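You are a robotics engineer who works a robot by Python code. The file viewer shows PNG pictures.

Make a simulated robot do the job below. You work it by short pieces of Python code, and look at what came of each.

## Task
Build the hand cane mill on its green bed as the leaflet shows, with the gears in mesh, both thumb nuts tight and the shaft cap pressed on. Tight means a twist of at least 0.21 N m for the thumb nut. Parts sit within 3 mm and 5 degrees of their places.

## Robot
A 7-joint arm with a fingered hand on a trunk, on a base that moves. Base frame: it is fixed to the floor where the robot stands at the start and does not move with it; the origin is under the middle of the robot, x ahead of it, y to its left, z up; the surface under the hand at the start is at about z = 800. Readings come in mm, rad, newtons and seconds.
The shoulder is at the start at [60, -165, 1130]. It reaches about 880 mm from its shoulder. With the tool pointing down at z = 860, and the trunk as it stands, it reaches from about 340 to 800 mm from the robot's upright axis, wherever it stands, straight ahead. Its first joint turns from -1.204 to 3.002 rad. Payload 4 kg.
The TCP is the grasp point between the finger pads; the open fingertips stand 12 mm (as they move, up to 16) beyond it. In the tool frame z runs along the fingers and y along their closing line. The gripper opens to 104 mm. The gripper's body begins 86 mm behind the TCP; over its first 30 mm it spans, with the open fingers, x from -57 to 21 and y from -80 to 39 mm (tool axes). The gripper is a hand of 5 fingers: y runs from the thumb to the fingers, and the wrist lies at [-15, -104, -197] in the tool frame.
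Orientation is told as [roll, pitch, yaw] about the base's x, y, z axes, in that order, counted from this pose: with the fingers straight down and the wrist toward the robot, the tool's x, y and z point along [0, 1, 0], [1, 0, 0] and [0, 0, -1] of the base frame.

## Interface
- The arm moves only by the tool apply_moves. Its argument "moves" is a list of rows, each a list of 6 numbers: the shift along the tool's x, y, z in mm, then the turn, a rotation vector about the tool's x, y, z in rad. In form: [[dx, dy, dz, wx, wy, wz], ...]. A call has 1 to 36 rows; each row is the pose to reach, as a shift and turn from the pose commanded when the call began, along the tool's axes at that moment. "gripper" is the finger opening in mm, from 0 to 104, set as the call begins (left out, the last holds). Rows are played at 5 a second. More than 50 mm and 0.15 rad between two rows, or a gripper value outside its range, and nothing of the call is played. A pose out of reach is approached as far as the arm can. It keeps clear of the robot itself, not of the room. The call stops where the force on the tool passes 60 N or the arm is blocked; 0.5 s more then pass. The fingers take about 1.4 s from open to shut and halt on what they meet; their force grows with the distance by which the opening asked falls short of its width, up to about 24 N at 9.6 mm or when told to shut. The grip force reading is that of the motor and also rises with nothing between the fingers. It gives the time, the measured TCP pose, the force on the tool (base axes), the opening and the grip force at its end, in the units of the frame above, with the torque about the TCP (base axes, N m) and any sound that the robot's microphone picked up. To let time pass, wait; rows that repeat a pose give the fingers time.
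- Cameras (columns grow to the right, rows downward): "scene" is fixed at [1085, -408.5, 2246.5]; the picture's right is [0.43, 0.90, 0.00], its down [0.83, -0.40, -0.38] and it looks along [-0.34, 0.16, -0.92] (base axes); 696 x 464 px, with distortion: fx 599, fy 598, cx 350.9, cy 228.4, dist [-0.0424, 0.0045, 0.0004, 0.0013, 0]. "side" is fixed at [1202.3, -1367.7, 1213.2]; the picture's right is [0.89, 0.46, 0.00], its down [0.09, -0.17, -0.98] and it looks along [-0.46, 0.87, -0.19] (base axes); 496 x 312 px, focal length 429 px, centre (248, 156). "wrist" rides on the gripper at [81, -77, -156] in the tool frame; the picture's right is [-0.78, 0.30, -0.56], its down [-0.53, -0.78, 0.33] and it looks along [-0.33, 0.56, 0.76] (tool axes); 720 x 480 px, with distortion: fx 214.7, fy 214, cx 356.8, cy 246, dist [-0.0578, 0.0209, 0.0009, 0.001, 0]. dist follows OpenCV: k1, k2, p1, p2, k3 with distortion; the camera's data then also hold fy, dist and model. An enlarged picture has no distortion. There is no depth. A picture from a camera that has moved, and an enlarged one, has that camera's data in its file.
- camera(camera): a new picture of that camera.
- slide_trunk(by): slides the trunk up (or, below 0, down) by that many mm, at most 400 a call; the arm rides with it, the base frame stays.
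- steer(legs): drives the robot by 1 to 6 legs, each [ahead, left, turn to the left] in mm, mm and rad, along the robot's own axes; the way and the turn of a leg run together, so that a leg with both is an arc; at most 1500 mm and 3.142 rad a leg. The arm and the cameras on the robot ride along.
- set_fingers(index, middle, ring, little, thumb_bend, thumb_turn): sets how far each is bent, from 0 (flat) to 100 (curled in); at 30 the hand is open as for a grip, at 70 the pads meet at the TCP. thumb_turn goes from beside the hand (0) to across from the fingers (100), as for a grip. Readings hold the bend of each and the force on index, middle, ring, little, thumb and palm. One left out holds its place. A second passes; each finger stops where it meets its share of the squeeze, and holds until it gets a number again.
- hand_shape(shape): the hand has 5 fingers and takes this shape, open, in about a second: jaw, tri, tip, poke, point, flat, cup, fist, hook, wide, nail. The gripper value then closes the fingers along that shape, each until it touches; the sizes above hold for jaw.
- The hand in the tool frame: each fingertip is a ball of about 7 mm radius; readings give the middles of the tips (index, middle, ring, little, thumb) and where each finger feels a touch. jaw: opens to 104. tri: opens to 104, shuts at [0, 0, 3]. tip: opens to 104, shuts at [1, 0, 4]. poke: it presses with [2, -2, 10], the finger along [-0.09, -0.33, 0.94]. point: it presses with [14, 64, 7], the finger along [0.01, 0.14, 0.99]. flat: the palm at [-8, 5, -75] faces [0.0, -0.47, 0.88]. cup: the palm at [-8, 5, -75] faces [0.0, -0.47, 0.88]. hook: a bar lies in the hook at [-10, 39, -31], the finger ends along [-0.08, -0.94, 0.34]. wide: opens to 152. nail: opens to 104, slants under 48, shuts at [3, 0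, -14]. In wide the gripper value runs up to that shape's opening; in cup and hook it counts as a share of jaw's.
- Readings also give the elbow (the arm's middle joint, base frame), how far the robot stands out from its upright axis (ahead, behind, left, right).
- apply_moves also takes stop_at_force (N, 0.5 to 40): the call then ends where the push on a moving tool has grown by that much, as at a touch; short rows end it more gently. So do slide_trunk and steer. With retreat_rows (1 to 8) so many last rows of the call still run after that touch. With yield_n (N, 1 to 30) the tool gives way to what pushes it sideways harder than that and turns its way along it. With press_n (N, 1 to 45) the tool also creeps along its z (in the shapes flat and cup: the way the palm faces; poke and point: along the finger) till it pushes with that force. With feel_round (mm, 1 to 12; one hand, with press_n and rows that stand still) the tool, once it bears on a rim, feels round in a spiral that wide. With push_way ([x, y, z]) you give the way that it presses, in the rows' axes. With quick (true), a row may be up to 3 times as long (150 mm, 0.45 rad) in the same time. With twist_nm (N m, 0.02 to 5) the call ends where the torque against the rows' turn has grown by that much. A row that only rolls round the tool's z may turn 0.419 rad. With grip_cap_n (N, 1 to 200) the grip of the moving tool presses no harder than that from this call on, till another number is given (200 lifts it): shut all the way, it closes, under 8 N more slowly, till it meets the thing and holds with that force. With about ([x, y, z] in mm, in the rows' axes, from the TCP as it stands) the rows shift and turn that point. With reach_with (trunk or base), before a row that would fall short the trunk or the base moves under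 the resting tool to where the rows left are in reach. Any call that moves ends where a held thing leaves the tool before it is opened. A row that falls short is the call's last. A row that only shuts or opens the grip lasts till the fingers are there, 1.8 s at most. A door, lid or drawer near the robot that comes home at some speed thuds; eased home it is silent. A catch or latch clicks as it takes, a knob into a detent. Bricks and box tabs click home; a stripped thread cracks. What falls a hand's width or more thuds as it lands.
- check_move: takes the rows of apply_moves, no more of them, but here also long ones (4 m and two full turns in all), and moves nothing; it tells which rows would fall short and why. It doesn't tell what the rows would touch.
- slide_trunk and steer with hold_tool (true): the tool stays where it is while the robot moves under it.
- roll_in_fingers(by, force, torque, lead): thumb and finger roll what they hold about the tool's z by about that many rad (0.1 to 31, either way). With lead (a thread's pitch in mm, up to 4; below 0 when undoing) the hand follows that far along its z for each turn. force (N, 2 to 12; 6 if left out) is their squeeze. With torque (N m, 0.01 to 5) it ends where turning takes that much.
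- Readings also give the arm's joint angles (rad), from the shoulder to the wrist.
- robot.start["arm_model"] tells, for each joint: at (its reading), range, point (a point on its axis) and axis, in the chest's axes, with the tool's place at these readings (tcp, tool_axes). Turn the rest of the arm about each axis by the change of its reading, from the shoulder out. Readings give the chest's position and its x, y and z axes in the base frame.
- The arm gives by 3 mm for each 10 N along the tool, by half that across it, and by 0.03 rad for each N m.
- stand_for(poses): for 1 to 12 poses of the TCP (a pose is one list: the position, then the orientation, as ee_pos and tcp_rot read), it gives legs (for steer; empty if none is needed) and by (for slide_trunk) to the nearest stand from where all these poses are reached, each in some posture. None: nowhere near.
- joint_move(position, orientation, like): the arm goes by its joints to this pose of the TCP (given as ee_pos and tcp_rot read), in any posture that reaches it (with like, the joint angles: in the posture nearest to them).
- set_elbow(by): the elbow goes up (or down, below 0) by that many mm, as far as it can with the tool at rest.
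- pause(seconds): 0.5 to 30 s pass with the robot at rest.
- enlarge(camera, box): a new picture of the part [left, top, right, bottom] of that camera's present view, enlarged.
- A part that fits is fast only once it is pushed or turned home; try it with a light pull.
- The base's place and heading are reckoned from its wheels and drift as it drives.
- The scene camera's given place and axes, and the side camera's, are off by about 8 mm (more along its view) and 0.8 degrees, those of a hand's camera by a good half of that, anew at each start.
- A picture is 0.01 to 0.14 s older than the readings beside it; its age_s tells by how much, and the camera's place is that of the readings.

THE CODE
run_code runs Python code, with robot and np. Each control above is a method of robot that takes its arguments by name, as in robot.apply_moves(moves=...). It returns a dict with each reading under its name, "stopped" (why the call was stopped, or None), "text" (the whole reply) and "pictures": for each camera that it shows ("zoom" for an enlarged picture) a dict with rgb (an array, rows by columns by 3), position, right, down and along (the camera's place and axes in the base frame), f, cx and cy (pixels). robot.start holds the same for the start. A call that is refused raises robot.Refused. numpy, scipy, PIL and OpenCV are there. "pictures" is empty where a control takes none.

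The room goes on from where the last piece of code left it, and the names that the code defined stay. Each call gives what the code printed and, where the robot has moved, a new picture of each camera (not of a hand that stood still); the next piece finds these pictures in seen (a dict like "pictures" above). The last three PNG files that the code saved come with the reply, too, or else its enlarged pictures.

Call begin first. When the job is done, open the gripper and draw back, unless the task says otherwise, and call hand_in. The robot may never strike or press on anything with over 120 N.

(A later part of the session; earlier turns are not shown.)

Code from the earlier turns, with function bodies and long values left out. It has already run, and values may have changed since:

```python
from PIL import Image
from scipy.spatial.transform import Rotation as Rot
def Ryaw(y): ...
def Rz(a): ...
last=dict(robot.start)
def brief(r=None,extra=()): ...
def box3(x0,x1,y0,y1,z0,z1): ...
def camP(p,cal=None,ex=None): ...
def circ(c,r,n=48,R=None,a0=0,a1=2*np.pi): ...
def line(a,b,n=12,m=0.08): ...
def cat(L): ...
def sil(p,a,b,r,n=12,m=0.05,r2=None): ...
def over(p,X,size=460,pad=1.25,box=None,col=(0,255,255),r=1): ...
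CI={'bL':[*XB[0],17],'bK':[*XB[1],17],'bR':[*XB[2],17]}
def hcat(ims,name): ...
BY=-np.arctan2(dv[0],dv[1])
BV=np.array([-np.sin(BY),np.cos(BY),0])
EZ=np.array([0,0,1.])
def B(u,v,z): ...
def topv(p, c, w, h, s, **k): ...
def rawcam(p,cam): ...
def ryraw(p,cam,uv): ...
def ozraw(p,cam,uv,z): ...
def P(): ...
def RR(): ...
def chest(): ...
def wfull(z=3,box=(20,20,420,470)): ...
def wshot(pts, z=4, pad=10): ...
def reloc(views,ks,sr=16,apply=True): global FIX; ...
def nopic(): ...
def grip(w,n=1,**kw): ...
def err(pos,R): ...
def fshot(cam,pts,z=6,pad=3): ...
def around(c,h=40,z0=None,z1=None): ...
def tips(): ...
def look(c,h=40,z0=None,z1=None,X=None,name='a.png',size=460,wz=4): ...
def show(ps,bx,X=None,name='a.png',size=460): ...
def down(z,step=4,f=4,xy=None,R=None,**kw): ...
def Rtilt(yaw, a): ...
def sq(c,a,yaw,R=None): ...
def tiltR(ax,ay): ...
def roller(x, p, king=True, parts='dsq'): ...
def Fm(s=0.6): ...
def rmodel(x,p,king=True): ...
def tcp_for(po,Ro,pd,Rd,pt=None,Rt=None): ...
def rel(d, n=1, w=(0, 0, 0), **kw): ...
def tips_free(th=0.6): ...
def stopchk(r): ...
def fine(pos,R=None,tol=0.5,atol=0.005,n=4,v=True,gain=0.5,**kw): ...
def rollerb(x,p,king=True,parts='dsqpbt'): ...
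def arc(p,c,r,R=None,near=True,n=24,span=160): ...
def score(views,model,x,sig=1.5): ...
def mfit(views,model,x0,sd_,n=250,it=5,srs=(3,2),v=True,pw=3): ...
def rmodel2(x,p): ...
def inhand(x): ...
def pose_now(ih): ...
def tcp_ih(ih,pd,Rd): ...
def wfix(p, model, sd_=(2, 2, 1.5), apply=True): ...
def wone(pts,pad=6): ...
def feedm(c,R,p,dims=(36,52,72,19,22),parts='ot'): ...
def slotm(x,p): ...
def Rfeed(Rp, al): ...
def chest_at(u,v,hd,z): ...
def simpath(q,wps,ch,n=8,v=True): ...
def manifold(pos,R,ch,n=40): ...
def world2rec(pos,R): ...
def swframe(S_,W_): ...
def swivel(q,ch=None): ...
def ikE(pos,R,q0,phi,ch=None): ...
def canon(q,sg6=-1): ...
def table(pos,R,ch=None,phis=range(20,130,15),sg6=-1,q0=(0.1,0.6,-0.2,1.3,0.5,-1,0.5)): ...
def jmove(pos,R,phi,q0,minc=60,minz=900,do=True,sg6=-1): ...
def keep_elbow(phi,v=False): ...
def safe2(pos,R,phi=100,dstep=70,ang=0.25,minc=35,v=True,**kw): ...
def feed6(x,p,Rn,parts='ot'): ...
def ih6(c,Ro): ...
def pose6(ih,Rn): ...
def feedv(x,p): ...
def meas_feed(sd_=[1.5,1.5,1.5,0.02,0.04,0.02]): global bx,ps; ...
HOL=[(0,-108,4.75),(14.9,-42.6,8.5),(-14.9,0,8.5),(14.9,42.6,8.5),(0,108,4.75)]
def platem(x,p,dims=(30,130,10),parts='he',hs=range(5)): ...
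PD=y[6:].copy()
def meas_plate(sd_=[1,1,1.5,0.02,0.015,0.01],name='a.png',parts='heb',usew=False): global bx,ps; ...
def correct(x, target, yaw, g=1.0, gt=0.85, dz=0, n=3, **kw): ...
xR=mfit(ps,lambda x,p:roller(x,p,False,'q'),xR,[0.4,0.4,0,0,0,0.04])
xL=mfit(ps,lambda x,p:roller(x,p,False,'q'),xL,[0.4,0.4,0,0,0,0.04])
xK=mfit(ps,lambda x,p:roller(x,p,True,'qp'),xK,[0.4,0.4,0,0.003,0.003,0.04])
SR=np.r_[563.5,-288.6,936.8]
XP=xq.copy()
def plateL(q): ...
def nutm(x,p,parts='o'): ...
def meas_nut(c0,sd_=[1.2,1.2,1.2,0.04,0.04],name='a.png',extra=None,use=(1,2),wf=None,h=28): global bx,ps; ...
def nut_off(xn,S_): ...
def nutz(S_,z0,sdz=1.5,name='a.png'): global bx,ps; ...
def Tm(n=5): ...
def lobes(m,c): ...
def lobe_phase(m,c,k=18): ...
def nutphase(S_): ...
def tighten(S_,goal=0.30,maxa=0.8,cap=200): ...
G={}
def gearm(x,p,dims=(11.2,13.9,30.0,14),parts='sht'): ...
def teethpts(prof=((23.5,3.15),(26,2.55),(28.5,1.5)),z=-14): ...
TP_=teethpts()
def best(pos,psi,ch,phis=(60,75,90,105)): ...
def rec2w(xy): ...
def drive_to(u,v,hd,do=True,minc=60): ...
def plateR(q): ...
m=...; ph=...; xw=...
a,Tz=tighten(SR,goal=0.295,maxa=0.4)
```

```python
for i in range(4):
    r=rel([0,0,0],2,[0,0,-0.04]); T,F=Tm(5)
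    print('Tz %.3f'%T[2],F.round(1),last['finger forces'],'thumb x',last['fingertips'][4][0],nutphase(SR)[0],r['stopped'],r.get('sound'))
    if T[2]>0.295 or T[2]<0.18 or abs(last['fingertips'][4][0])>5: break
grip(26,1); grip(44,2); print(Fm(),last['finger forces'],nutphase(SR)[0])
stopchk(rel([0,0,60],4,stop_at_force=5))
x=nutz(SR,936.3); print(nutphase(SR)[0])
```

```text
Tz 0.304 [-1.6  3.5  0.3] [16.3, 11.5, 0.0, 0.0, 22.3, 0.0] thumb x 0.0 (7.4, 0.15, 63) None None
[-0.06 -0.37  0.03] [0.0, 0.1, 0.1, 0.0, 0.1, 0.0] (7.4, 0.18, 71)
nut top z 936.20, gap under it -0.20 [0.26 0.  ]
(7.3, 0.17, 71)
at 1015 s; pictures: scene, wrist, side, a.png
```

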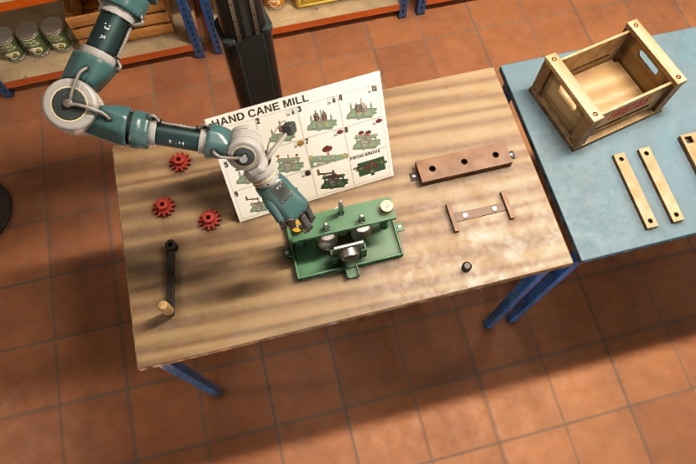

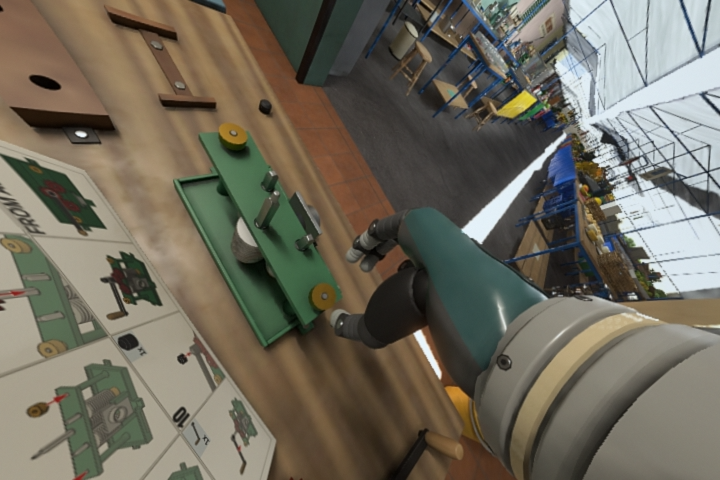

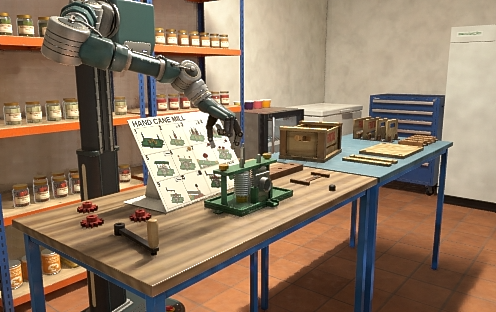

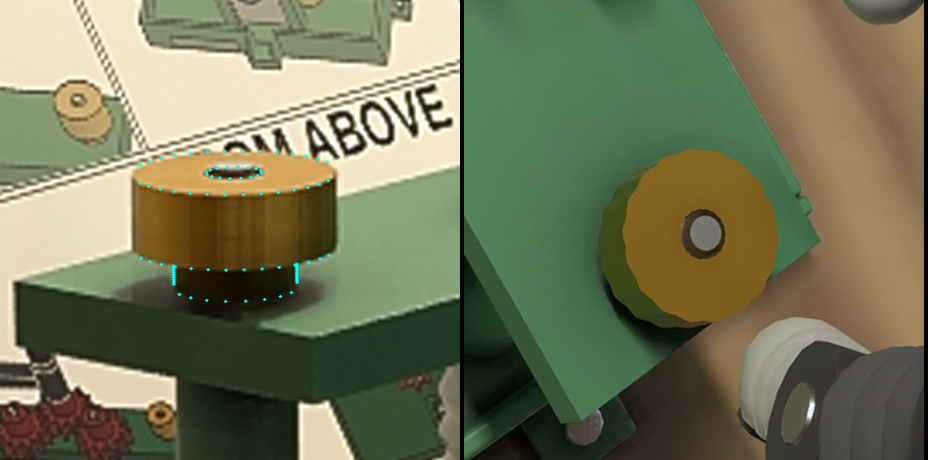

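```python
CI['nR']=np.r_[SR[:2],936.3,14.9]
print(xK,xL,xR)
safe2(B(20,-50,1030),Ryaw(BY+np.radians(45)),phi=90)
def sqtop(x,p,king,z0=922):
    c=np.array(x[:3]); R=np.eye(3); h=(974-2 if king else 947-2)
    lo=sq(np.r_[c[:2],z0],10,x[3],R); hi=sq(np.r_[c[:2],h],10,x[3],R); o=camP(p)[0]
    far=np.argmax([np.linalg.norm((l-o)[:2]) for l in lo])
    return cat([line(lo[i],hi[i],16 if king else 10) for i in range(4) if i!=far])
bx=np.array(box3(550,630,-250,-125,915,990))
pw_=wone(bx); psd=fshot('side',bx); psc=fshot('scene',bx)
def plateAll(q):
    c=XP[:3]; R=Rz(XP[5]); f=lambda u,v,z=0:c+R@np.array([u,v,z]); hu,hv,th=PD
    return cat([line(f(-hu,-70),f(-hu,70),30,0.03),line(f(-hu,-70,-th),f(-hu,70,-th),30,0.03)]+[circ(f(*HOL[i][:2]),HOL[i][2],20) for i in (1,2,3)])
pw_=wone(np.array(box3(530,650,-310,-55,905,990)))
wfix(pw_,lambda q:cat([plateAll(q),circ(CI['nL'][:3],14.85,30),circ(CI['nR'][:3],14.85,30)]),(2,2,1))
SH={}
for k,x,king in (('K',xK,True),('L',xL,False),('R',xR,False)):
    pz=wone(around(np.r_[x[:2],950 if king else 935],12,918,990 if king else 950),3); pz['fix']=pw_['fix']
    s=mfit([pz,psd],lambda y,p:sqtop(y,p,king),np.r_[x[:2],0,x[5]],[0.6,0.6,0,0.05],n=150,it=4); SH[k]=s
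    print(k,s[:2],'yaw',np.degrees(s[3]-BY).round(1),'was',np.degrees(x[5]-BY).round(1))
show([psc,psd,pw_],bx,lambda p:np.vstack([sqtop(SH[k],p,k=='K')[0] for k in SH]),size=520)
lf=fshot('scene',np.array([B(-250,-257,1065),B(-282,160,1065),B(-135,175,803),B(-100,-246,805)]))
Image.fromarray(lf['rgb']).save('b.png')
```

```text
[ 570.69 -180.71  904.43   -0.     -0.     -0.23] [ 608.54 -144.05  904.48   -0.     -0.     -0.11] [ 592.   -228.3   904.42    0.     -0.     -0.29]
at [ 594.7 -236.2 1029. ] [-0.   -0.    0.58] q [ 1.27  0.76 -1.62  1.79  0.9  -0.82  0.67] F [0.0, 0.6, 1.2] clear 176 margin 0.72 sw 90 chest z 1375.9
fit [0.58, -0.167, -0.099] ['159/180:0.16']
fit [570.558, -180.364, 0.0, -0.253] ['36/48:0.25', '39/48:0.25']
K [ 570.56 -180.36] yaw -2.9 was -1.7
fit [608.467, -143.818, 0.0, -0.142] ['19/30:0.14', '29/30:0.28']
L [ 608.47 -143.82] yaw 3.5 was 5.4
fit [591.739, -228.034, 0.0, -0.273] ['25/30:0.36', '29/30:0.31']
R [ 591.74 -228.03] yaw -4.0 was -4.8
at 1017 s; pictures: scene, wrist, side, a.png, b.png
```

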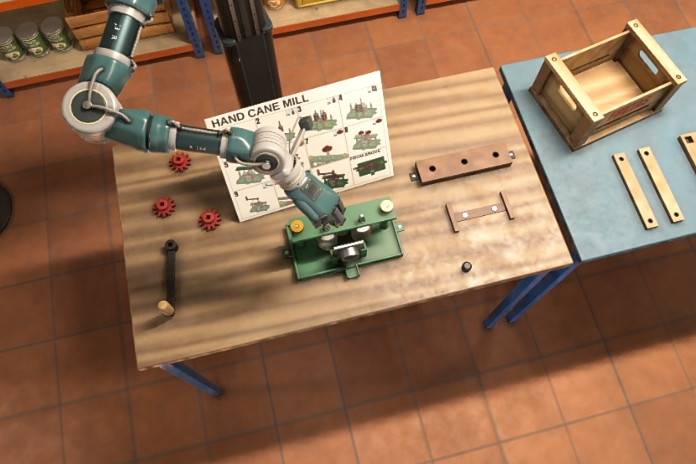

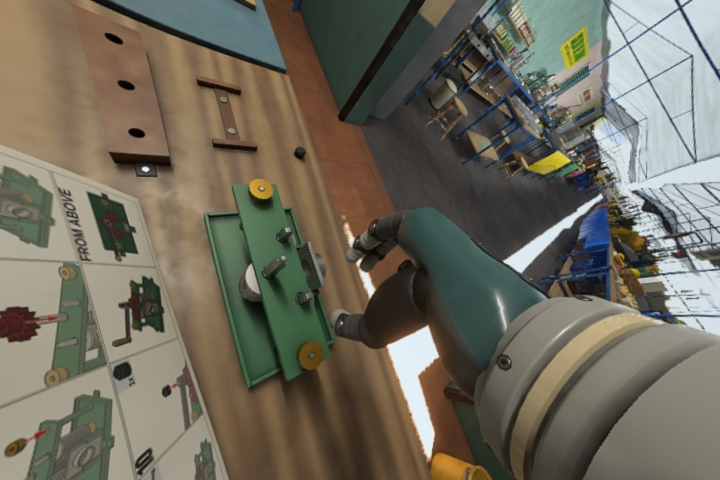

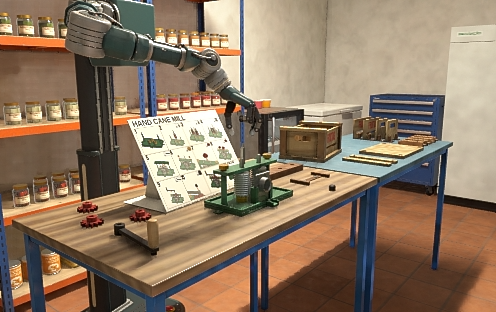

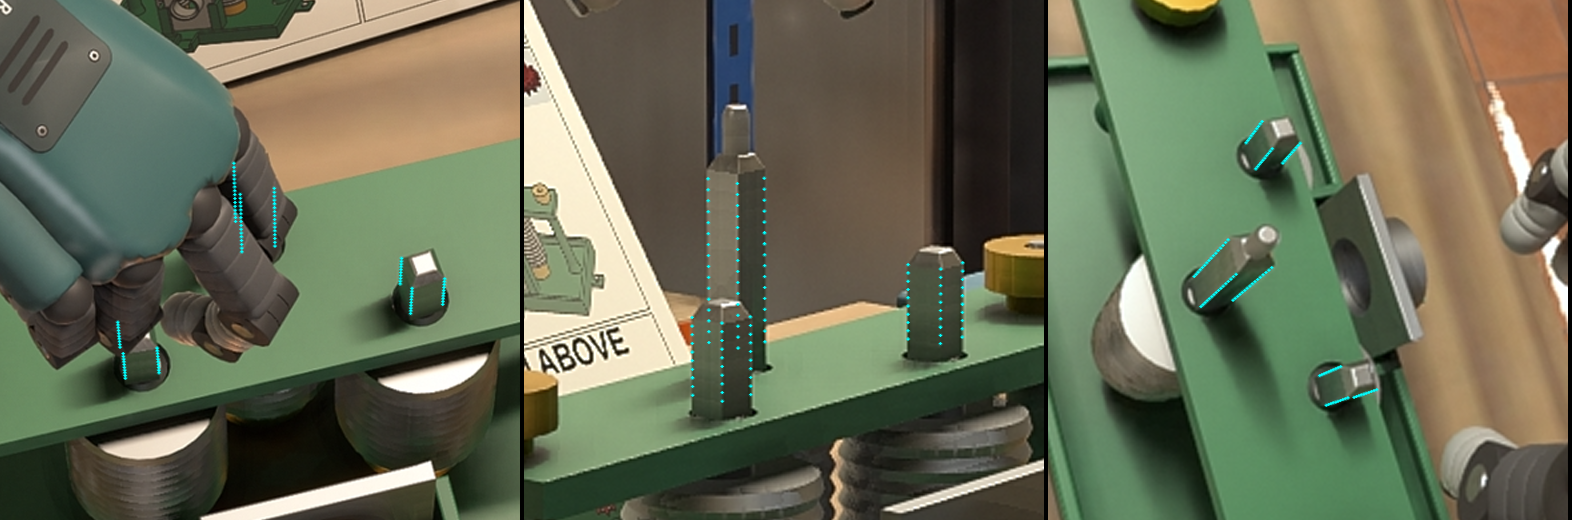

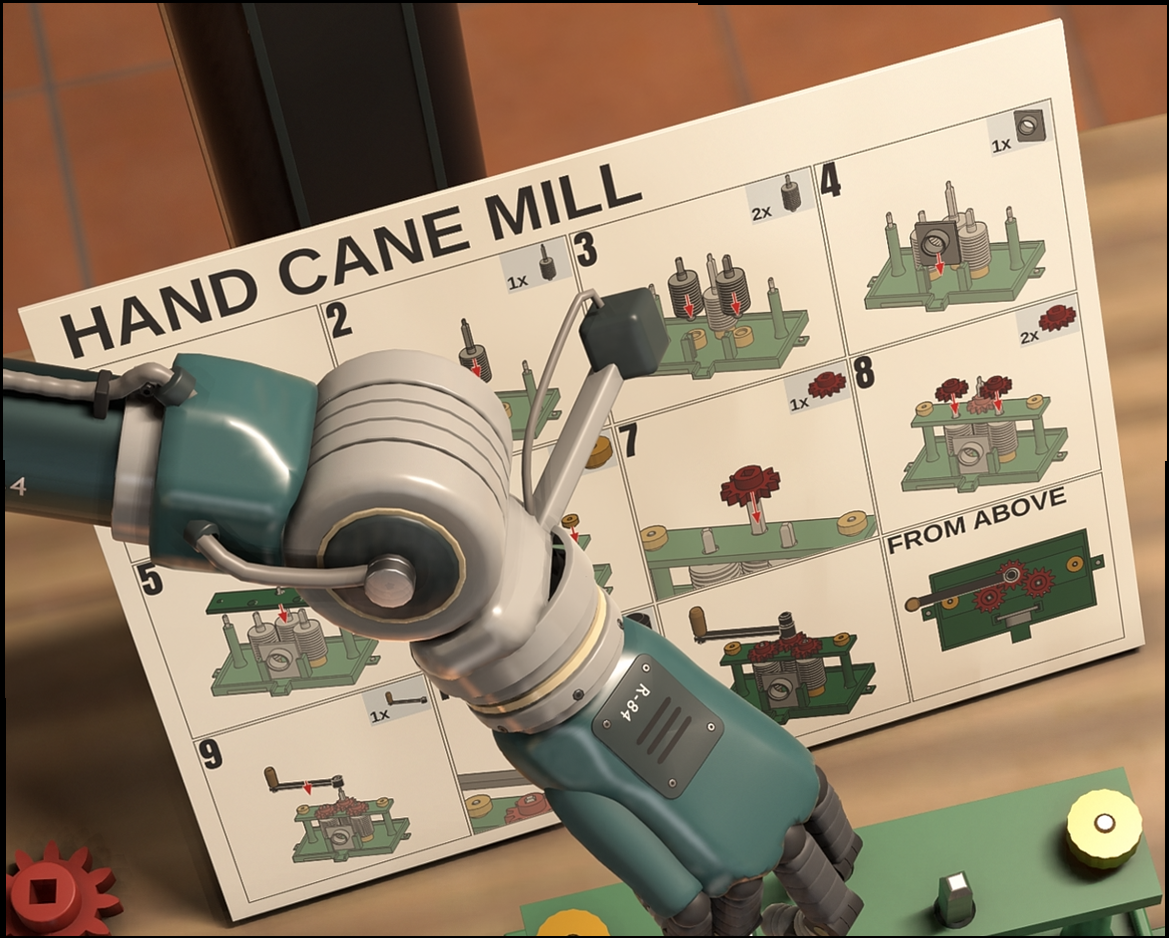

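```python
YK,YL,YR=[BY+np.radians(a) for a in (-2.3,4.4,-4.4)]
PK,PL,PR=[SH[k][:2].copy() for k in 'KLR']
def gear_w(x0,sd=(2,2,0,0,0,0.04),h=36):
    m=wone(around(x0[:3]-np.array([0,0,10]),h,x0[2]-26,x0[2]+4),3)
    return mfit([m],gearm,x0,sd,n=200,it=5),m
R90=Ryaw(BY+np.radians(90))
g=G['g3'].copy()
safe2(B(-60,-300,1000),R90,phi=88,v=False)
safe2(g[:3]+[0,0,40],R90,phi=85)
xg,m=gear_w(g); print(xg-g,np.degrees(xg[5]-BY))
hcat([over(m,gearm(xg,m)[0],700)],'a.png')
```

```text
at [ 399.3 -472.4  864.3] [-0.   -0.01  1.37] q [ 0.01  1.09 -0.54  1.61  1.74 -0.92 -1.46] F [-0.5, -0.4, 0.7] clear 60 margin 0.90 sw 89 chest z 1376.7
fit [398.244, -472.249, 823.956, 0.0, 0.0, -0.394] ['72/124:0.56']
[-0.45  0.33  0.    0.    0.    0.  ] -10.993977969074864
at 1030 s; pictures: scene, wrist, side, a.png
```

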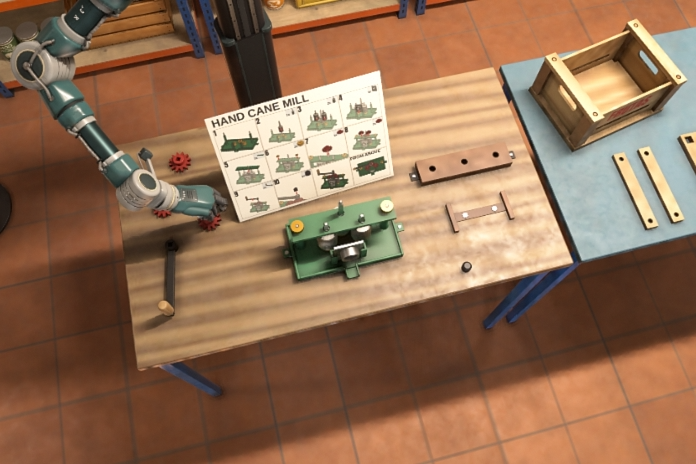

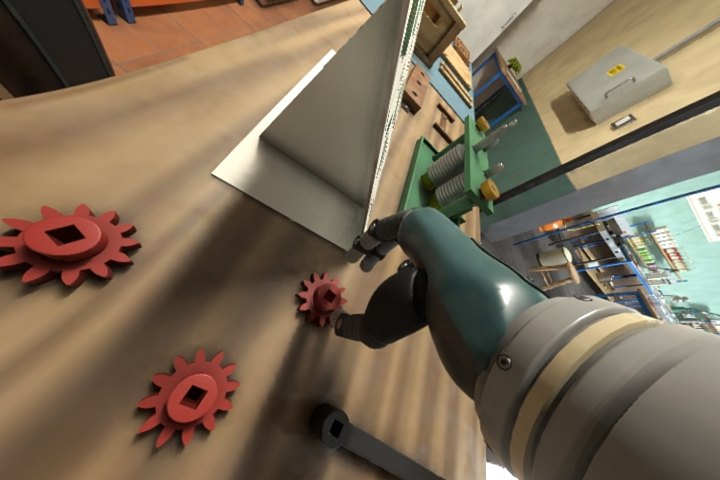

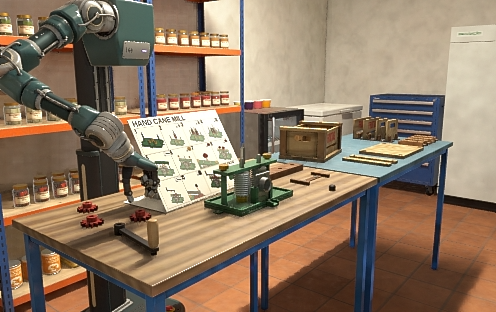

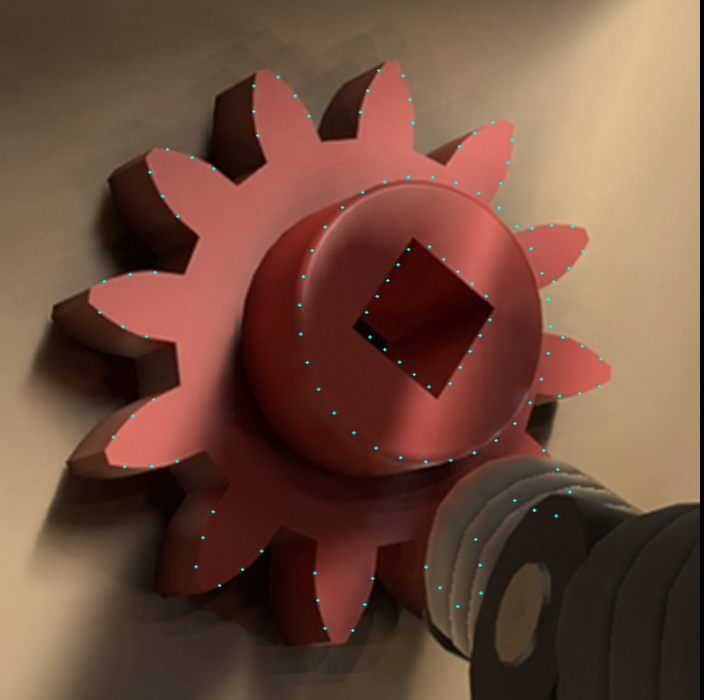

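```python
g=G['g2'].copy()
stopchk(rel(-BV*30+EZ*10,2))
safe2(g[:3]+[0,0,35],R90,phi=80)
xg,m=gear_w(g); print(xg-g,np.degrees(xg[5]-BY))
grip(40,1)
def centre_gear(xg,dz,tol=0.8,n=3):
    for i in range(n):
        stopchk(rel(xg[:3]+RR()@np.array([-0.3,0,0])+[0,0,dz]-P(),4 if i==0 else 2,stop_at_force=3))
        xg,m=gear_w(xg,(1.5,1.5,0.7,0,0,0.02)); it=RR().T@(xg[:3]-P()); print('in tool',it)
        if np.hypot(it[0]-0.3,it[1])<tol: break
    return xg,m
xg,m=centre_gear(xg,8,tol=1.5)
hcat([over(m,gearm(xg,m)[0],700)],'a.png')
```

```text
at [ 313.6 -567.9  857.8] [0.   0.   1.36] q [-0.5   0.96  0.12  1.55  1.69 -1.18 -1.74] F [0.2, -0.3, 0.2] clear 148 margin 0.65 sw 86 chest z 1376.8
fit [313.11, -568.663, 823.97, 0.0, 0.0, -0.266] ['72/124:0.64']
[-0.   -1.07  0.    0.    0.    0.  ] -3.615677116913049
fit [312.875, -568.45, 826.096, 0.0, 0.0, -0.265] ['70/124:0.44']
in tool [0.96 0.33 7.3 ]
at 1038 s; pictures: scene, wrist, side, a.png
```

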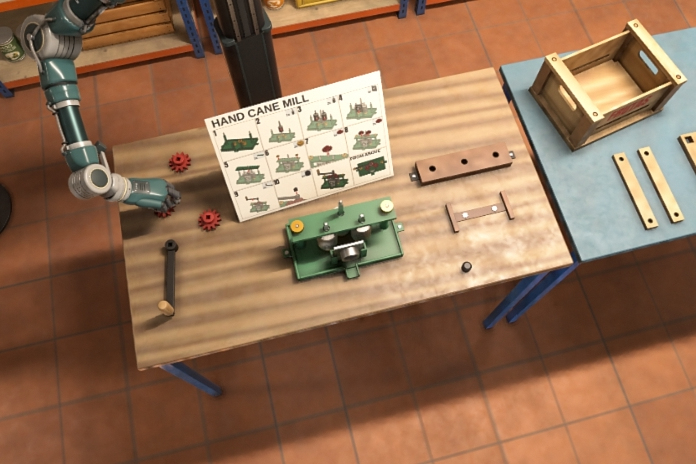

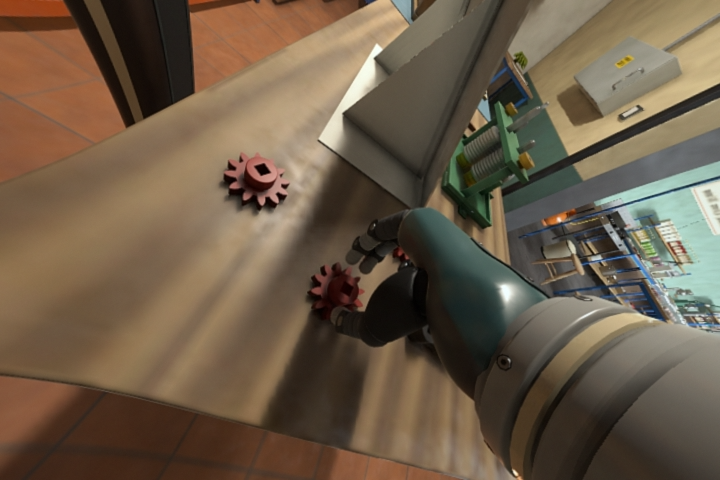

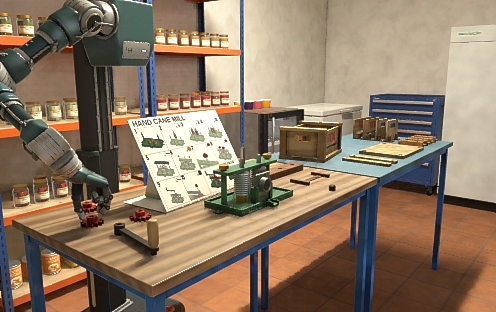

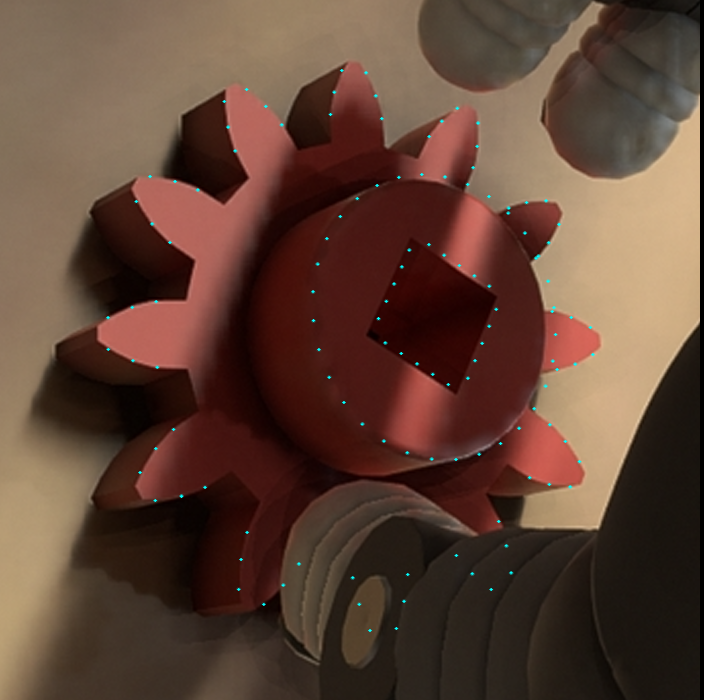

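```python
def centre_gear(xg,dz,tol=0.8,n=3):
    for i in range(n):
        stopchk(rel((xg[:3]+RR()@np.array([-0.3,0,0])+[0,0,dz]-P())*(1 if i==0 else 0.7),4 if i==0 else 2,stop_at_force=3))
        xg,m=gear_w(xg,(1.5,1.5,0,0,0,0.02)); it=RR().T@(xg[:3]-P()); print('in tool',it)
        if np.hypot(it[0]-0.3,it[1])<tol: break
    return xg,m
xg[2]=824
xg,m=centre_gear(xg,-1.8,tol=1.0)
bx=around(g[:3],40); ps=[fshot('side',bx),wone(bx)]
tp=np.array([P()+RR()@np.array(last['fingertips'][i]) for i in (0,1,4)])
show(ps,bx,lambda p:np.vstack([tp,gearm(g if p['cam']=='side' else xg,p)[0]]),size=650); print(last['force'],last['finger forces'],last['fingertips'])
```

```text
fit [312.626, -569.674, 824.0, 0.0, 0.0, -0.269] ['61/124:0.58']
in tool [ 0.13 -1.46 -3.4 ]
fit [313.879, -567.989, 824.0, 0.0, 0.0, -0.273] ['51/124:0.84']
in tool [-1.93  1.62 -1.21]
fit [312.369, -568.171, 824.0, 0.0, 0.0, -0.266] ['58/124:0.60']
in tool [ 2.01  0.39 -2.1 ]
[-0.4, 0.8, -0.6] [0.0, 0.1, 0.0, 0.0, 0.0, 0.0] [[9.2, 27.0, 4.0], [-9.4, 27.5, 4.2], [-25.2, -7.5, -55.2], [-36.1, -8.4, -61.1], [-0.5, -27.7, 3.6]]
at 1040 s; pictures: scene, wrist, side, a.png
```

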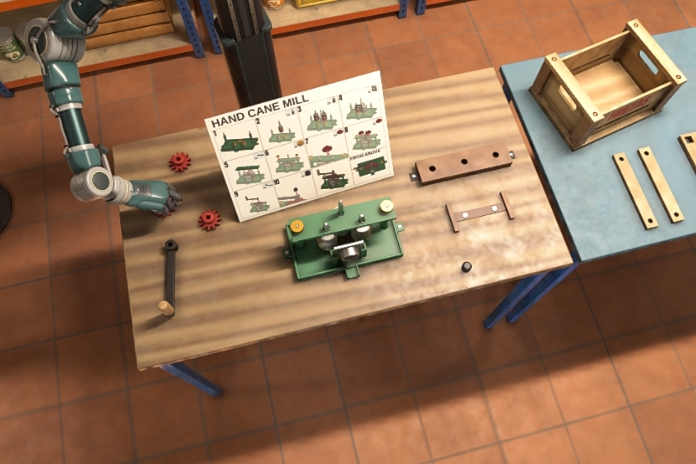

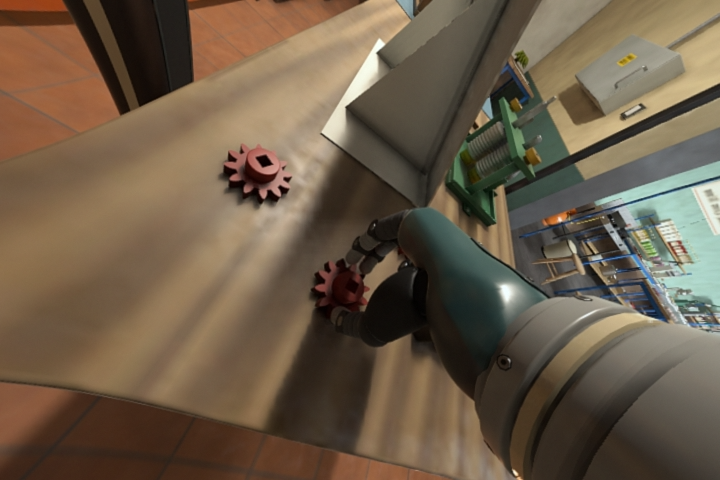

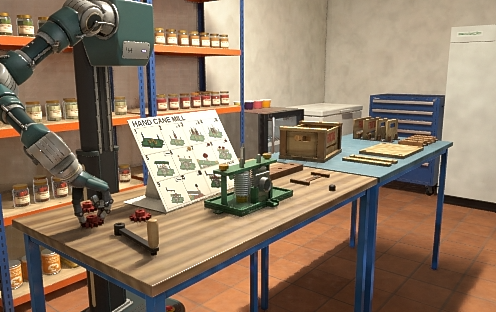

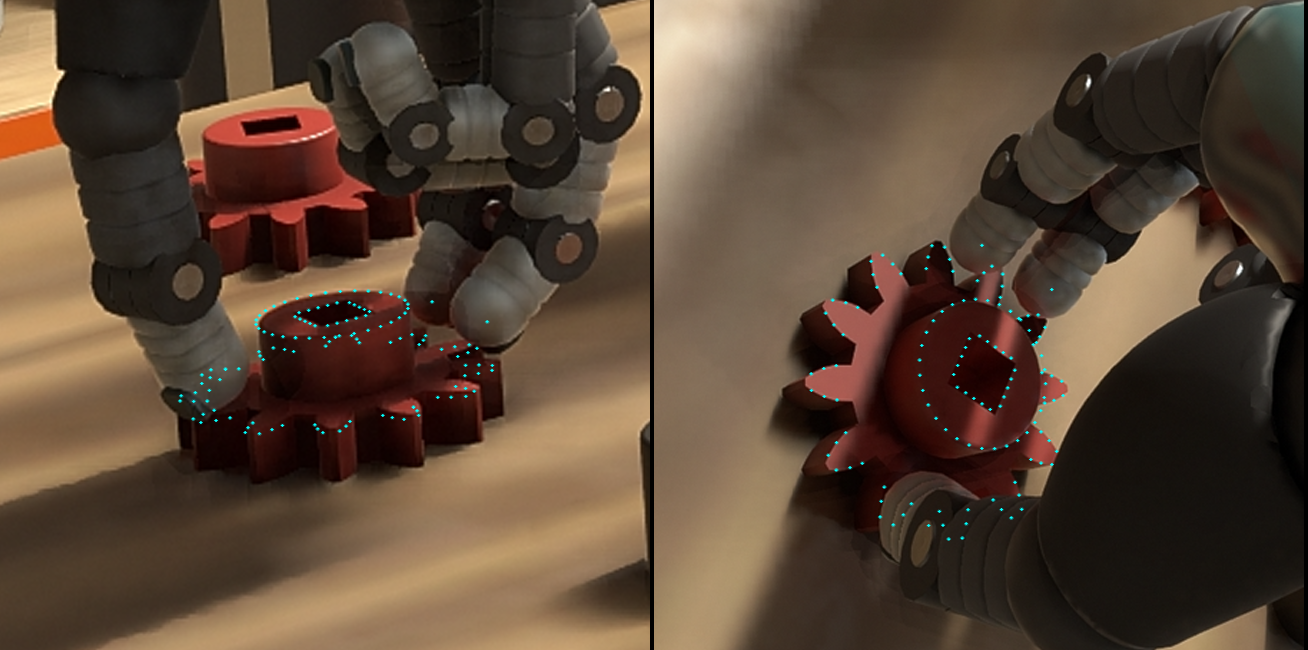

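```python
stopchk(rel(RR()@np.array([0.6,0,0]),1))
grip(31,1); grip(8,3,grip_cap_n=14); brief(extra=('finger forces','fingertips','touch'))
F0=Fm()
stopchk(rel([0,0,30],5)); print('weight',Fm(1.0))
def gear_all(x0,sd=(1.5,1.5,1.5,0.03,0.03,0.04),wf=None,use=(1,2),name='a.png',extra=None,h=36,wh=None):
    global ps,bx
    bx=around(x0[:3]-np.array([0,0,10]),h); ps=[fshot('scene',bx),fshot('side',bx),wone(bx if wh is None else wh)]
    if wf is not None: wfix(ps[2],wf,(2,2,0))
    x=mfit([ps[i] for i in use],gearm2,x0,sd,n=250,it=5)
    if name: show(ps,bx,lambda p:gearm2(x,p)[0] if extra is None else np.vstack([gearm2(x,p)[0],extra(p)]),name,size=520)
    return x
def gearm2(x,p):
    c=np.array(x[:3]); R=tiltR(x[3],x[4])@Rz(x[5]); a=R[:,2]
    L=[gearm(x,p,parts='sh')]
    X=TP_[0]@R.T+c; T=TP_[1]@R.T
    if p['cam']=='side':
        o=camP(p)[0]-c; o[2]=0; o/=np.linalg.norm(o); k=((X-c)@o)>3
        L+=[(X[k],T[k]),sil(p,c-a*2,c-a*13,13.9,6)]
        tips_=[c+R@np.array([30.2*np.cos(t),30.2*np.sin(t),0]) for t in np.arange(12)*np.pi/6]
        Xb=X-a*10; kk=(((X-c)@o)>8)&(np.linalg.norm((X-c)-np.outer((X-c)@a,a),axis=1)>26)
        L+=[(Xb[kk],T[kk])]
    else: L+=[(X,T)]
    return cat(L)
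x=gear_all(np.r_[P()+[0,0,1.8],0,0,xg[5]]); print(x,np.degrees(x[5]-BY)); ih=inhand(x); print(ih[0])
```

```text
t 1043.0 pos [313.4, -569.4, 823.3] rot [0.001, 0.001, 1.36] F [-0.6, 0.5, -0.6] T [0.02, -0.01, -0.01] w 23.6 gf 14.2 stop None finger forces [5.2, 4.8, 0.0, 0.1, 10.3, 0.1] fingertips [[8.8, 18.0, 4.1], [-9.2, 16.2, 2.7], [-24.7, -6.7, -63.6], [-36.4, -8.0, -67.4], [-0.1, -17.4, 2.6]] touch [[7.2, 14.4, 4.4], [-6.8, 13.0, 2.5], None, None, [-0.6, -12.2, 1.9]]
weight [-0.01  0.06 -2.07]
Traceback (most recent call last):
  File "code123", line 9, in gear_all
    x=mfit([ps[i] for i in use],gearm2,x0,sd,n=250,it=5)
  File "code41", line 24, in mfit
    return efit(views,model,el[0]*0.5+mu*0.5,srs=srs,free=free,prior=np.where(sd_>0,sd_,1)*pw,v=v)
  File "code17", line 44, in efit
    s=least_squares(f,x[free],loss='cauchy',f_scale=max(0.6,(sr*3 if mm else sr)/5),max_nfev=25); x[free]=s.x
  File "code17", line 41, in f
    r=[(((pj(p,model(z,p)[0])-e)*n).sum(1))[ok] for p,(e,n,ok) in zip(views,E)]
          ~~~~~~~~~~~~~~~~~~~^~
ValueError: operands could not be broadcast together with shapes (116,2) (117,2)
at 1046 s; pictures: scene, wrist, side, 1576_zoom.png, 1577_zoom.png, 1578_zoom.png
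```

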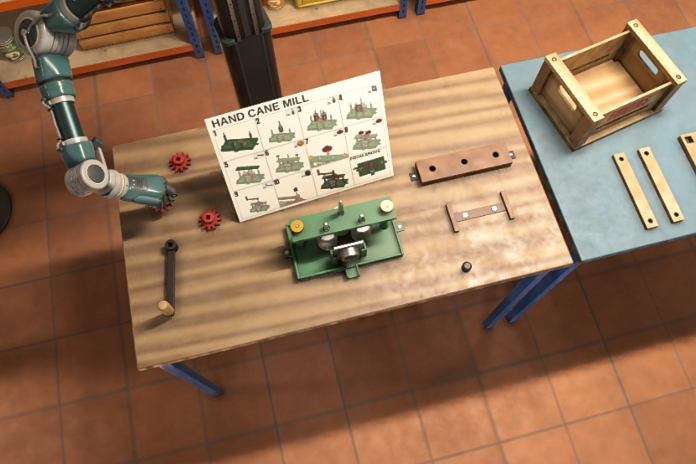

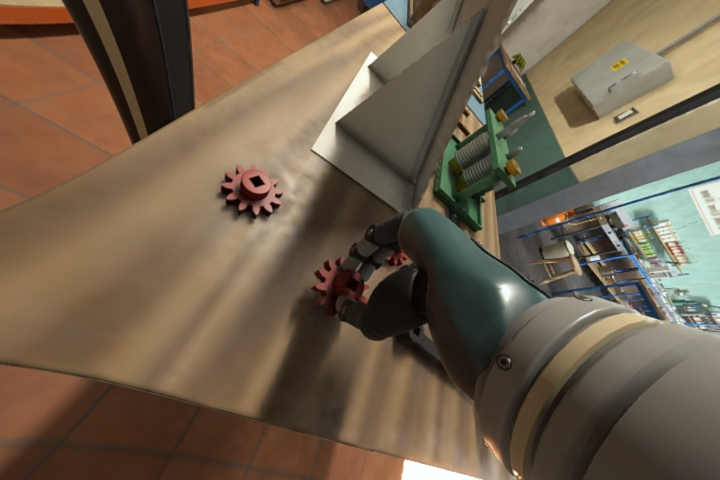

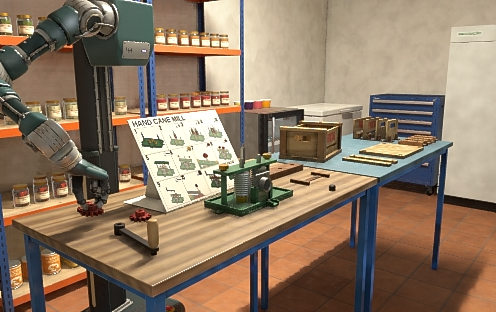

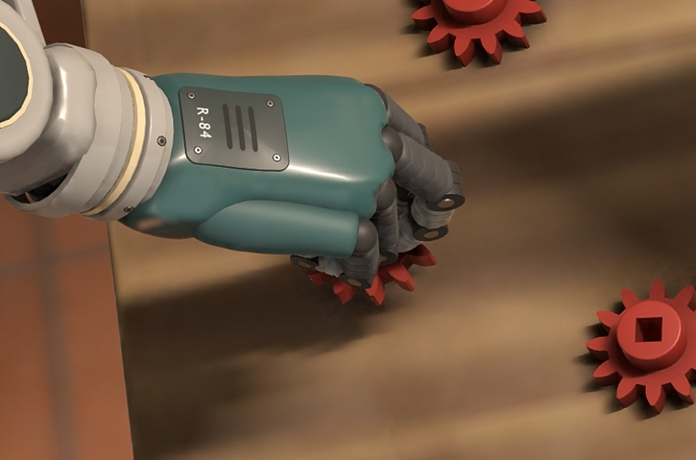

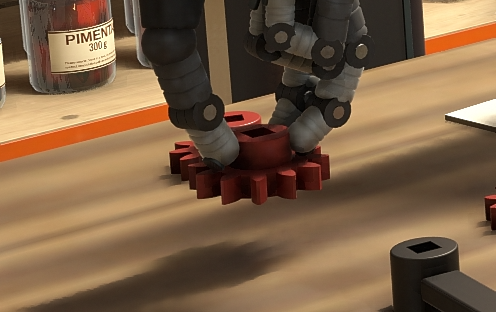

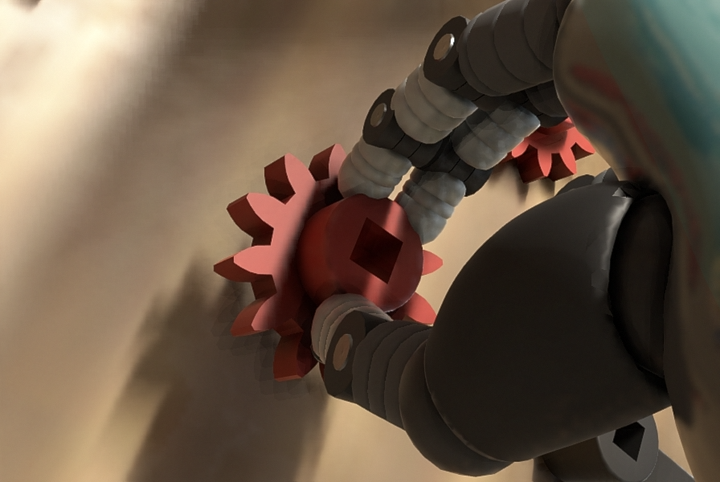

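```python
def mkgear(x0):
    c0=np.array(x0[:3]); R0=tiltR(x0[3],x0[4])@Rz(x0[5]); X0=TP_[0]@R0.T; cache={}
    rr=np.linalg.norm(TP_[0][:,:2],axis=1)
    def model(x,p):
        c=np.array(x[:3]); R=tiltR(x[3],x[4])@Rz(x[5]); a=R[:,2]
        L=[gearm(x,p,parts='sh')]
        X=TP_[0]@R.T+c; T=TP_[1]@R.T
        if p['cam']=='side':
            if 'side' not in cache:
                o=camP(p)[0]-c0; o[2]=0; o/=np.linalg.norm(o); cache['side']=((X0@o)>3,((X0@o)>8)&(rr>25))
            k,kk=cache['side']
            L+=[(X[k],T[k]),sil(p,c-a*2,c-a*13,13.9,6),((X-a*10)[kk],T[kk])]
        else: L+=[(X,T)]
        return cat(L)
    return model
def gear_all(x0,sd=(1.5,1.5,1.5,0.03,0.03,0.04),wf=None,use=(1,2),name='a.png',extra=None,h=36,wh=None):
    global ps,bx
    bx=around(x0[:3]-np.array([0,0,10]),h); ps=[fshot('scene',bx),fshot('side',bx),wone(bx if wh is None else wh)]
    if wf is not None: wfix(ps[2],wf,(2,2,0))
    md=mkgear(x0)
    x=mfit([ps[i] for i in use],md,x0,sd,n=250,it=5)
    if name: show(ps,bx,lambda p:md(x,p)[0] if extra is None else np.vstack([md(x,p)[0],extra(p)]),name,size=520)
    return x
print(TP_[0][:8])
x=gear_all(np.r_[P()+[0,0,1.8],0,0,xg[5]],sd=(1.5,1.5,1.5,0.05,0.05,0.04)); print(x,np.degrees(x[5]-BY)); ih=inhand(x); print(ih[0])
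```

```text
[[ 23.5    3.15 -14.  ]
 [ 26.     2.55 -14.  ]
 [ 28.5    1.5  -14.  ]
 [ 23.5   -3.15 -14.  ]
 [ 26.    -2.55 -14.  ]
 [ 28.5   -1.5  -14.  ]
 [ 18.78  14.48 -14.  ]
 [ 21.24  15.21 -14.  ]]
fit [312.907, -565.408, 854.844, -0.007, -0.015, -0.241] ['67/117:0.60', '54/124:0.52']
[ 312.91 -565.41  854.84   -0.01   -0.01   -0.24] -2.1785055549924772
[ 1.23  3.17 -2.35]
at 1046 s; pictures: a.png
```

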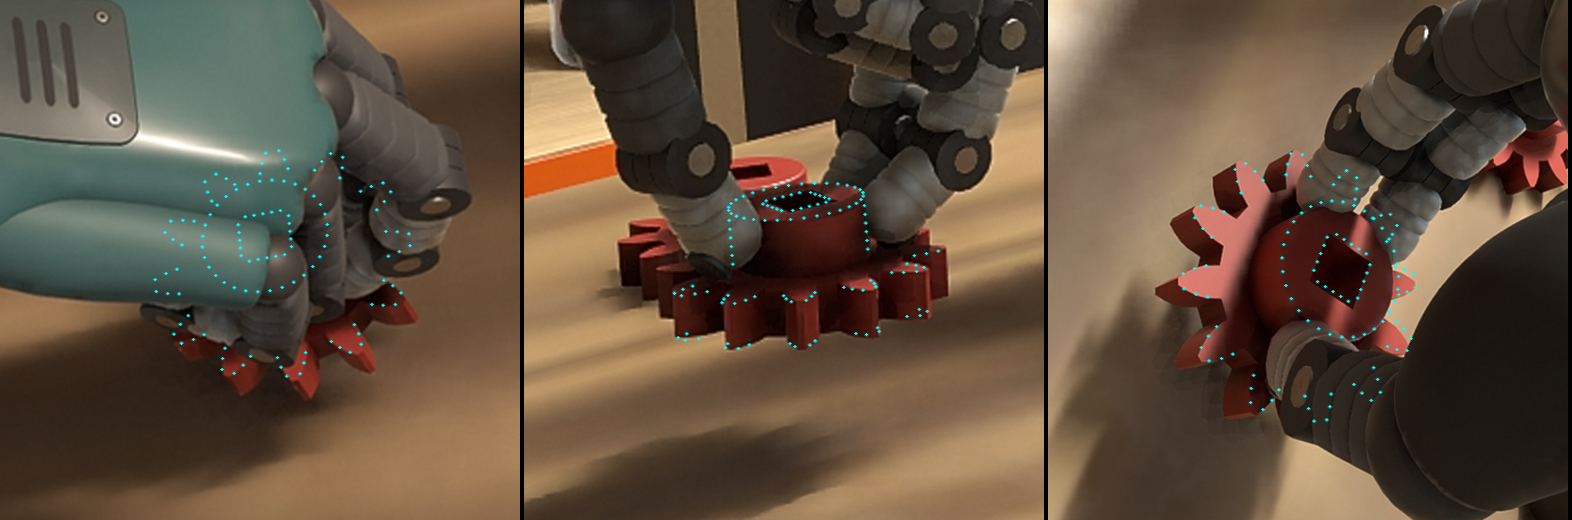

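```python
def statics(q): return cat([plateAll(q),circ(CI['nL'][:3],14.85,24),circ(CI['nR'][:3],14.85,24)])
WH=np.array(box3(530,650,-310,-55,905,990))
safe2(np.r_[P()[:2],930],RR(),phi=85,v=False)
safe2(B(-110,-340,1035),RR(),phi=88,v=False)
pt,Rt=tcp_ih(ih,np.r_[PK,1030],Rz(YK))
pt=np.r_[PK,1028]
safe2(pt,Rt,phi=90)
stopchk(rel([0,0,-13],3,stop_at_force=3))
x0=pose_now(ih); x0[:3]=P()+[1,0.5,2.3]
def gmeas(x0,sd=(1.5,1.5,1.5,0.03,0.03,0.03),use=(1,2),static=None,extra=None):
    global ps,bx
    static=static or statics
    bx=around(x0[:3]-np.array([0,0,18]),40); ps=[fshot('scene',bx),fshot('side',bx),wone(bx,3)]
    pf=wone(WH,3); wfix(pf,static,(2,2,0.7)); ps[2]['fix']=pf['fix']
    md=mkgear(x0); x=mfit([ps[i] for i in use],md,x0,sd,n=250,it=5)
    show(ps,bx,lambda p:np.vstack([md(x,p)[0]]+[sqtop(SH[k],p,k=='K')[0] for k in SH]),'a.png',size=520)
    return x
def goff(x,Pt,Y):
    b=x[:3]-tiltR(x[3],x[4])[:,2]*24; dy=(x[5]-Y+np.pi/4)%(np.pi/2)-np.pi/4
    print('bottom off',(b[:2]-Pt).round(2),'bottom z %.1f top z %.1f'%(b[2],x[2]),'tilt',np.degrees(x[3:5]).round(1),'dyaw %.1f'%np.degrees(dy)); return b,dy
x=gmeas(x0); goff(x,PK,YK)
```

```text
at [ 570.8 -180.4 1028.8] [0.02 0.   1.36] q [ 1.21  0.62 -1.49  1.57  1.61 -0.87 -0.55] F [-0.4, -0.5, -2.1] clear 173 margin 0.94 sw 84 chest z 1375.5
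fit [0.85, 0.283, 0.603] ['129/168:0.20']
fit [570.88, -176.282, 1017.619, -0.01, 0.025, -0.245] ['69/116:0.63', '69/124:0.47']
bottom off [-0.27  3.85] bottom z 993.6 top z 1017.6 tilt [-0.6  1.4] dyaw -0.1
at 1064 s; pictures: scene, wrist, side, a.png
```

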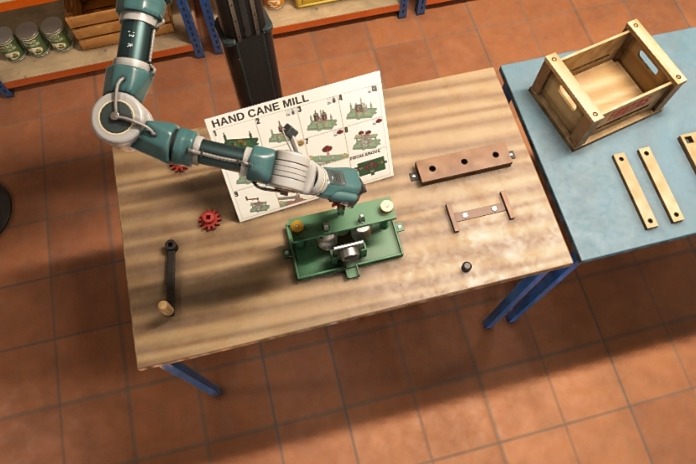

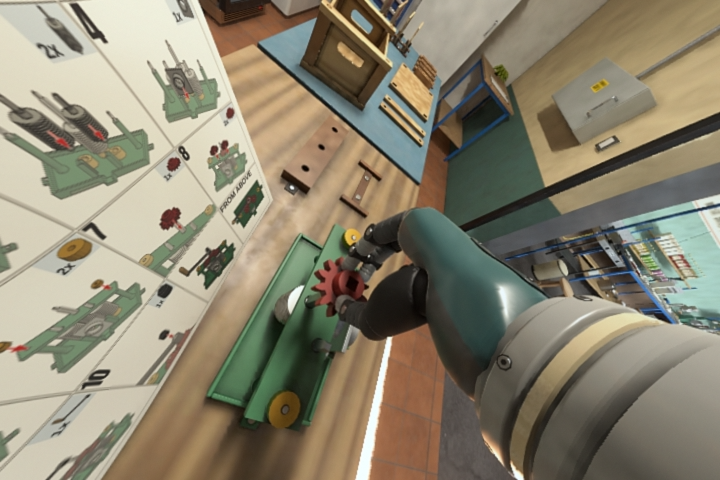

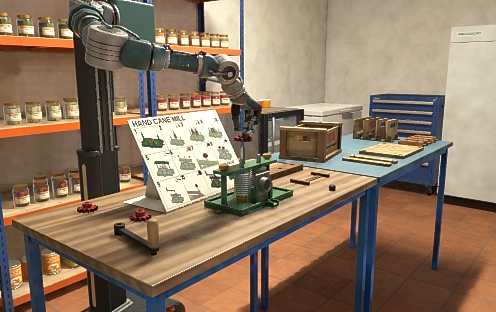

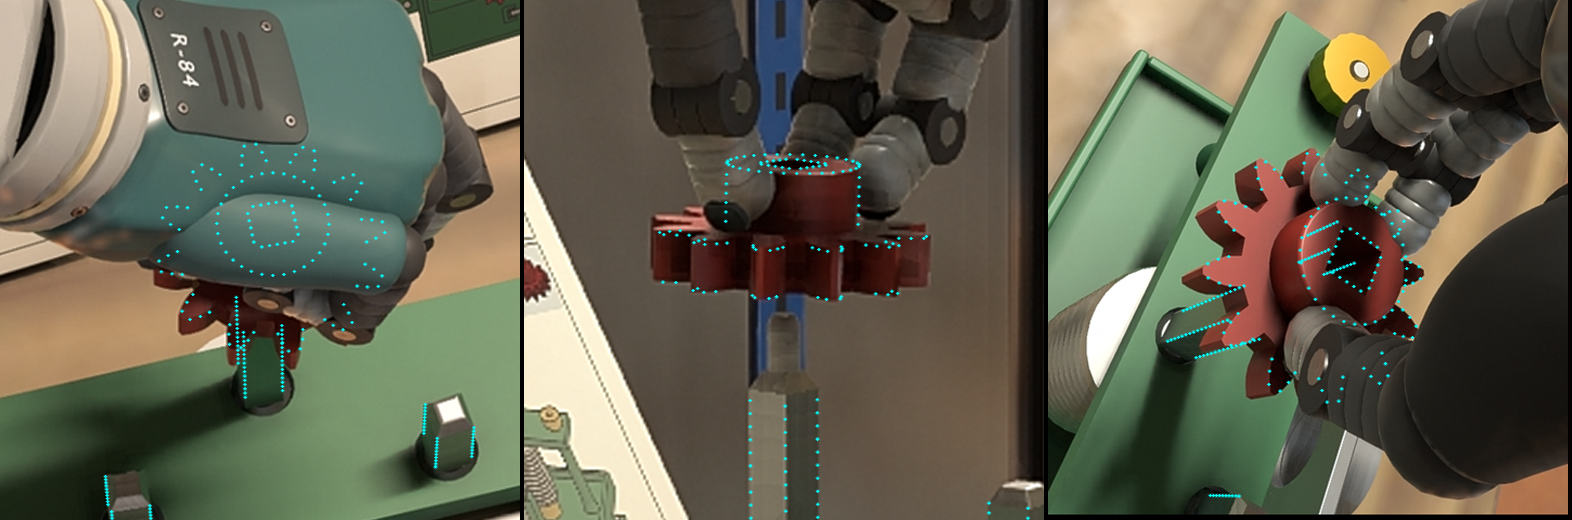

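```python
def gcorr(x,Pt,Y,dz=0,gt=0.6,**kw):
    b,dy=goff(x,Pt,Y); w=np.r_[-x[3]*gt,-x[4]*gt,-dy]
    d=np.r_[Pt-b[:2],dz]+np.cross(w,P()-b)
    r=rel(d,3,w,**kw); Rw=Rot.from_rotvec(w).as_matrix()
    xn=x.copy(); xn[:3]=np.r_[Pt,b[2]+dz]+Rw@(x[:3]-b); xn[3:]+=w
    return r,xn
r,x0=gcorr(x,PK,YK,dz=-4,stop_at_force=3); stopchk(r)
x=gmeas(x0,sd=(1,1,1,0.02,0.02,0.02))
r,x0=gcorr(x,PK,YK,dz=0,stop_at_force=3); stopchk(r)
stopchk(rel([0,0,977-(x0[2]-24)],10,stop_at_force=2.5)); x0[2]=1001
x=gmeas(x0,sd=(1,1,1,0.02,0.02,0.02)); goff(x,PK,YK); print(last['force'])
```

```text
bottom off [-0.27  3.85] bottom z 993.6 top z 1017.6 tilt [-0.6  1.4] dyaw -0.1
fit [1.347, 0.371, 1.862] ['130/168:0.21']
fit [571.079, -180.218, 1013.699, -0.005, 0.013, -0.244] ['67/116:0.62', '66/124:0.52']
bottom off [0.21 0.03] bottom z 989.7 top z 1013.7 tilt [-0.3  0.7] dyaw -0.1
fit [1.278, 1.055, 0.005] ['124/168:0.24']
fit [570.949, -180.138, 1000.456, 0.005, 0.016, -0.23] ['65/116:0.68', '71/124:0.63']
bottom off [0.02 0.35] bottom z 976.5 top z 1000.5 tilt [0.3 0.9] dyaw 0.7
[-0.1, -0.2, -0.6]
at 1069 s; pictures: scene, wrist, side, a.png
```

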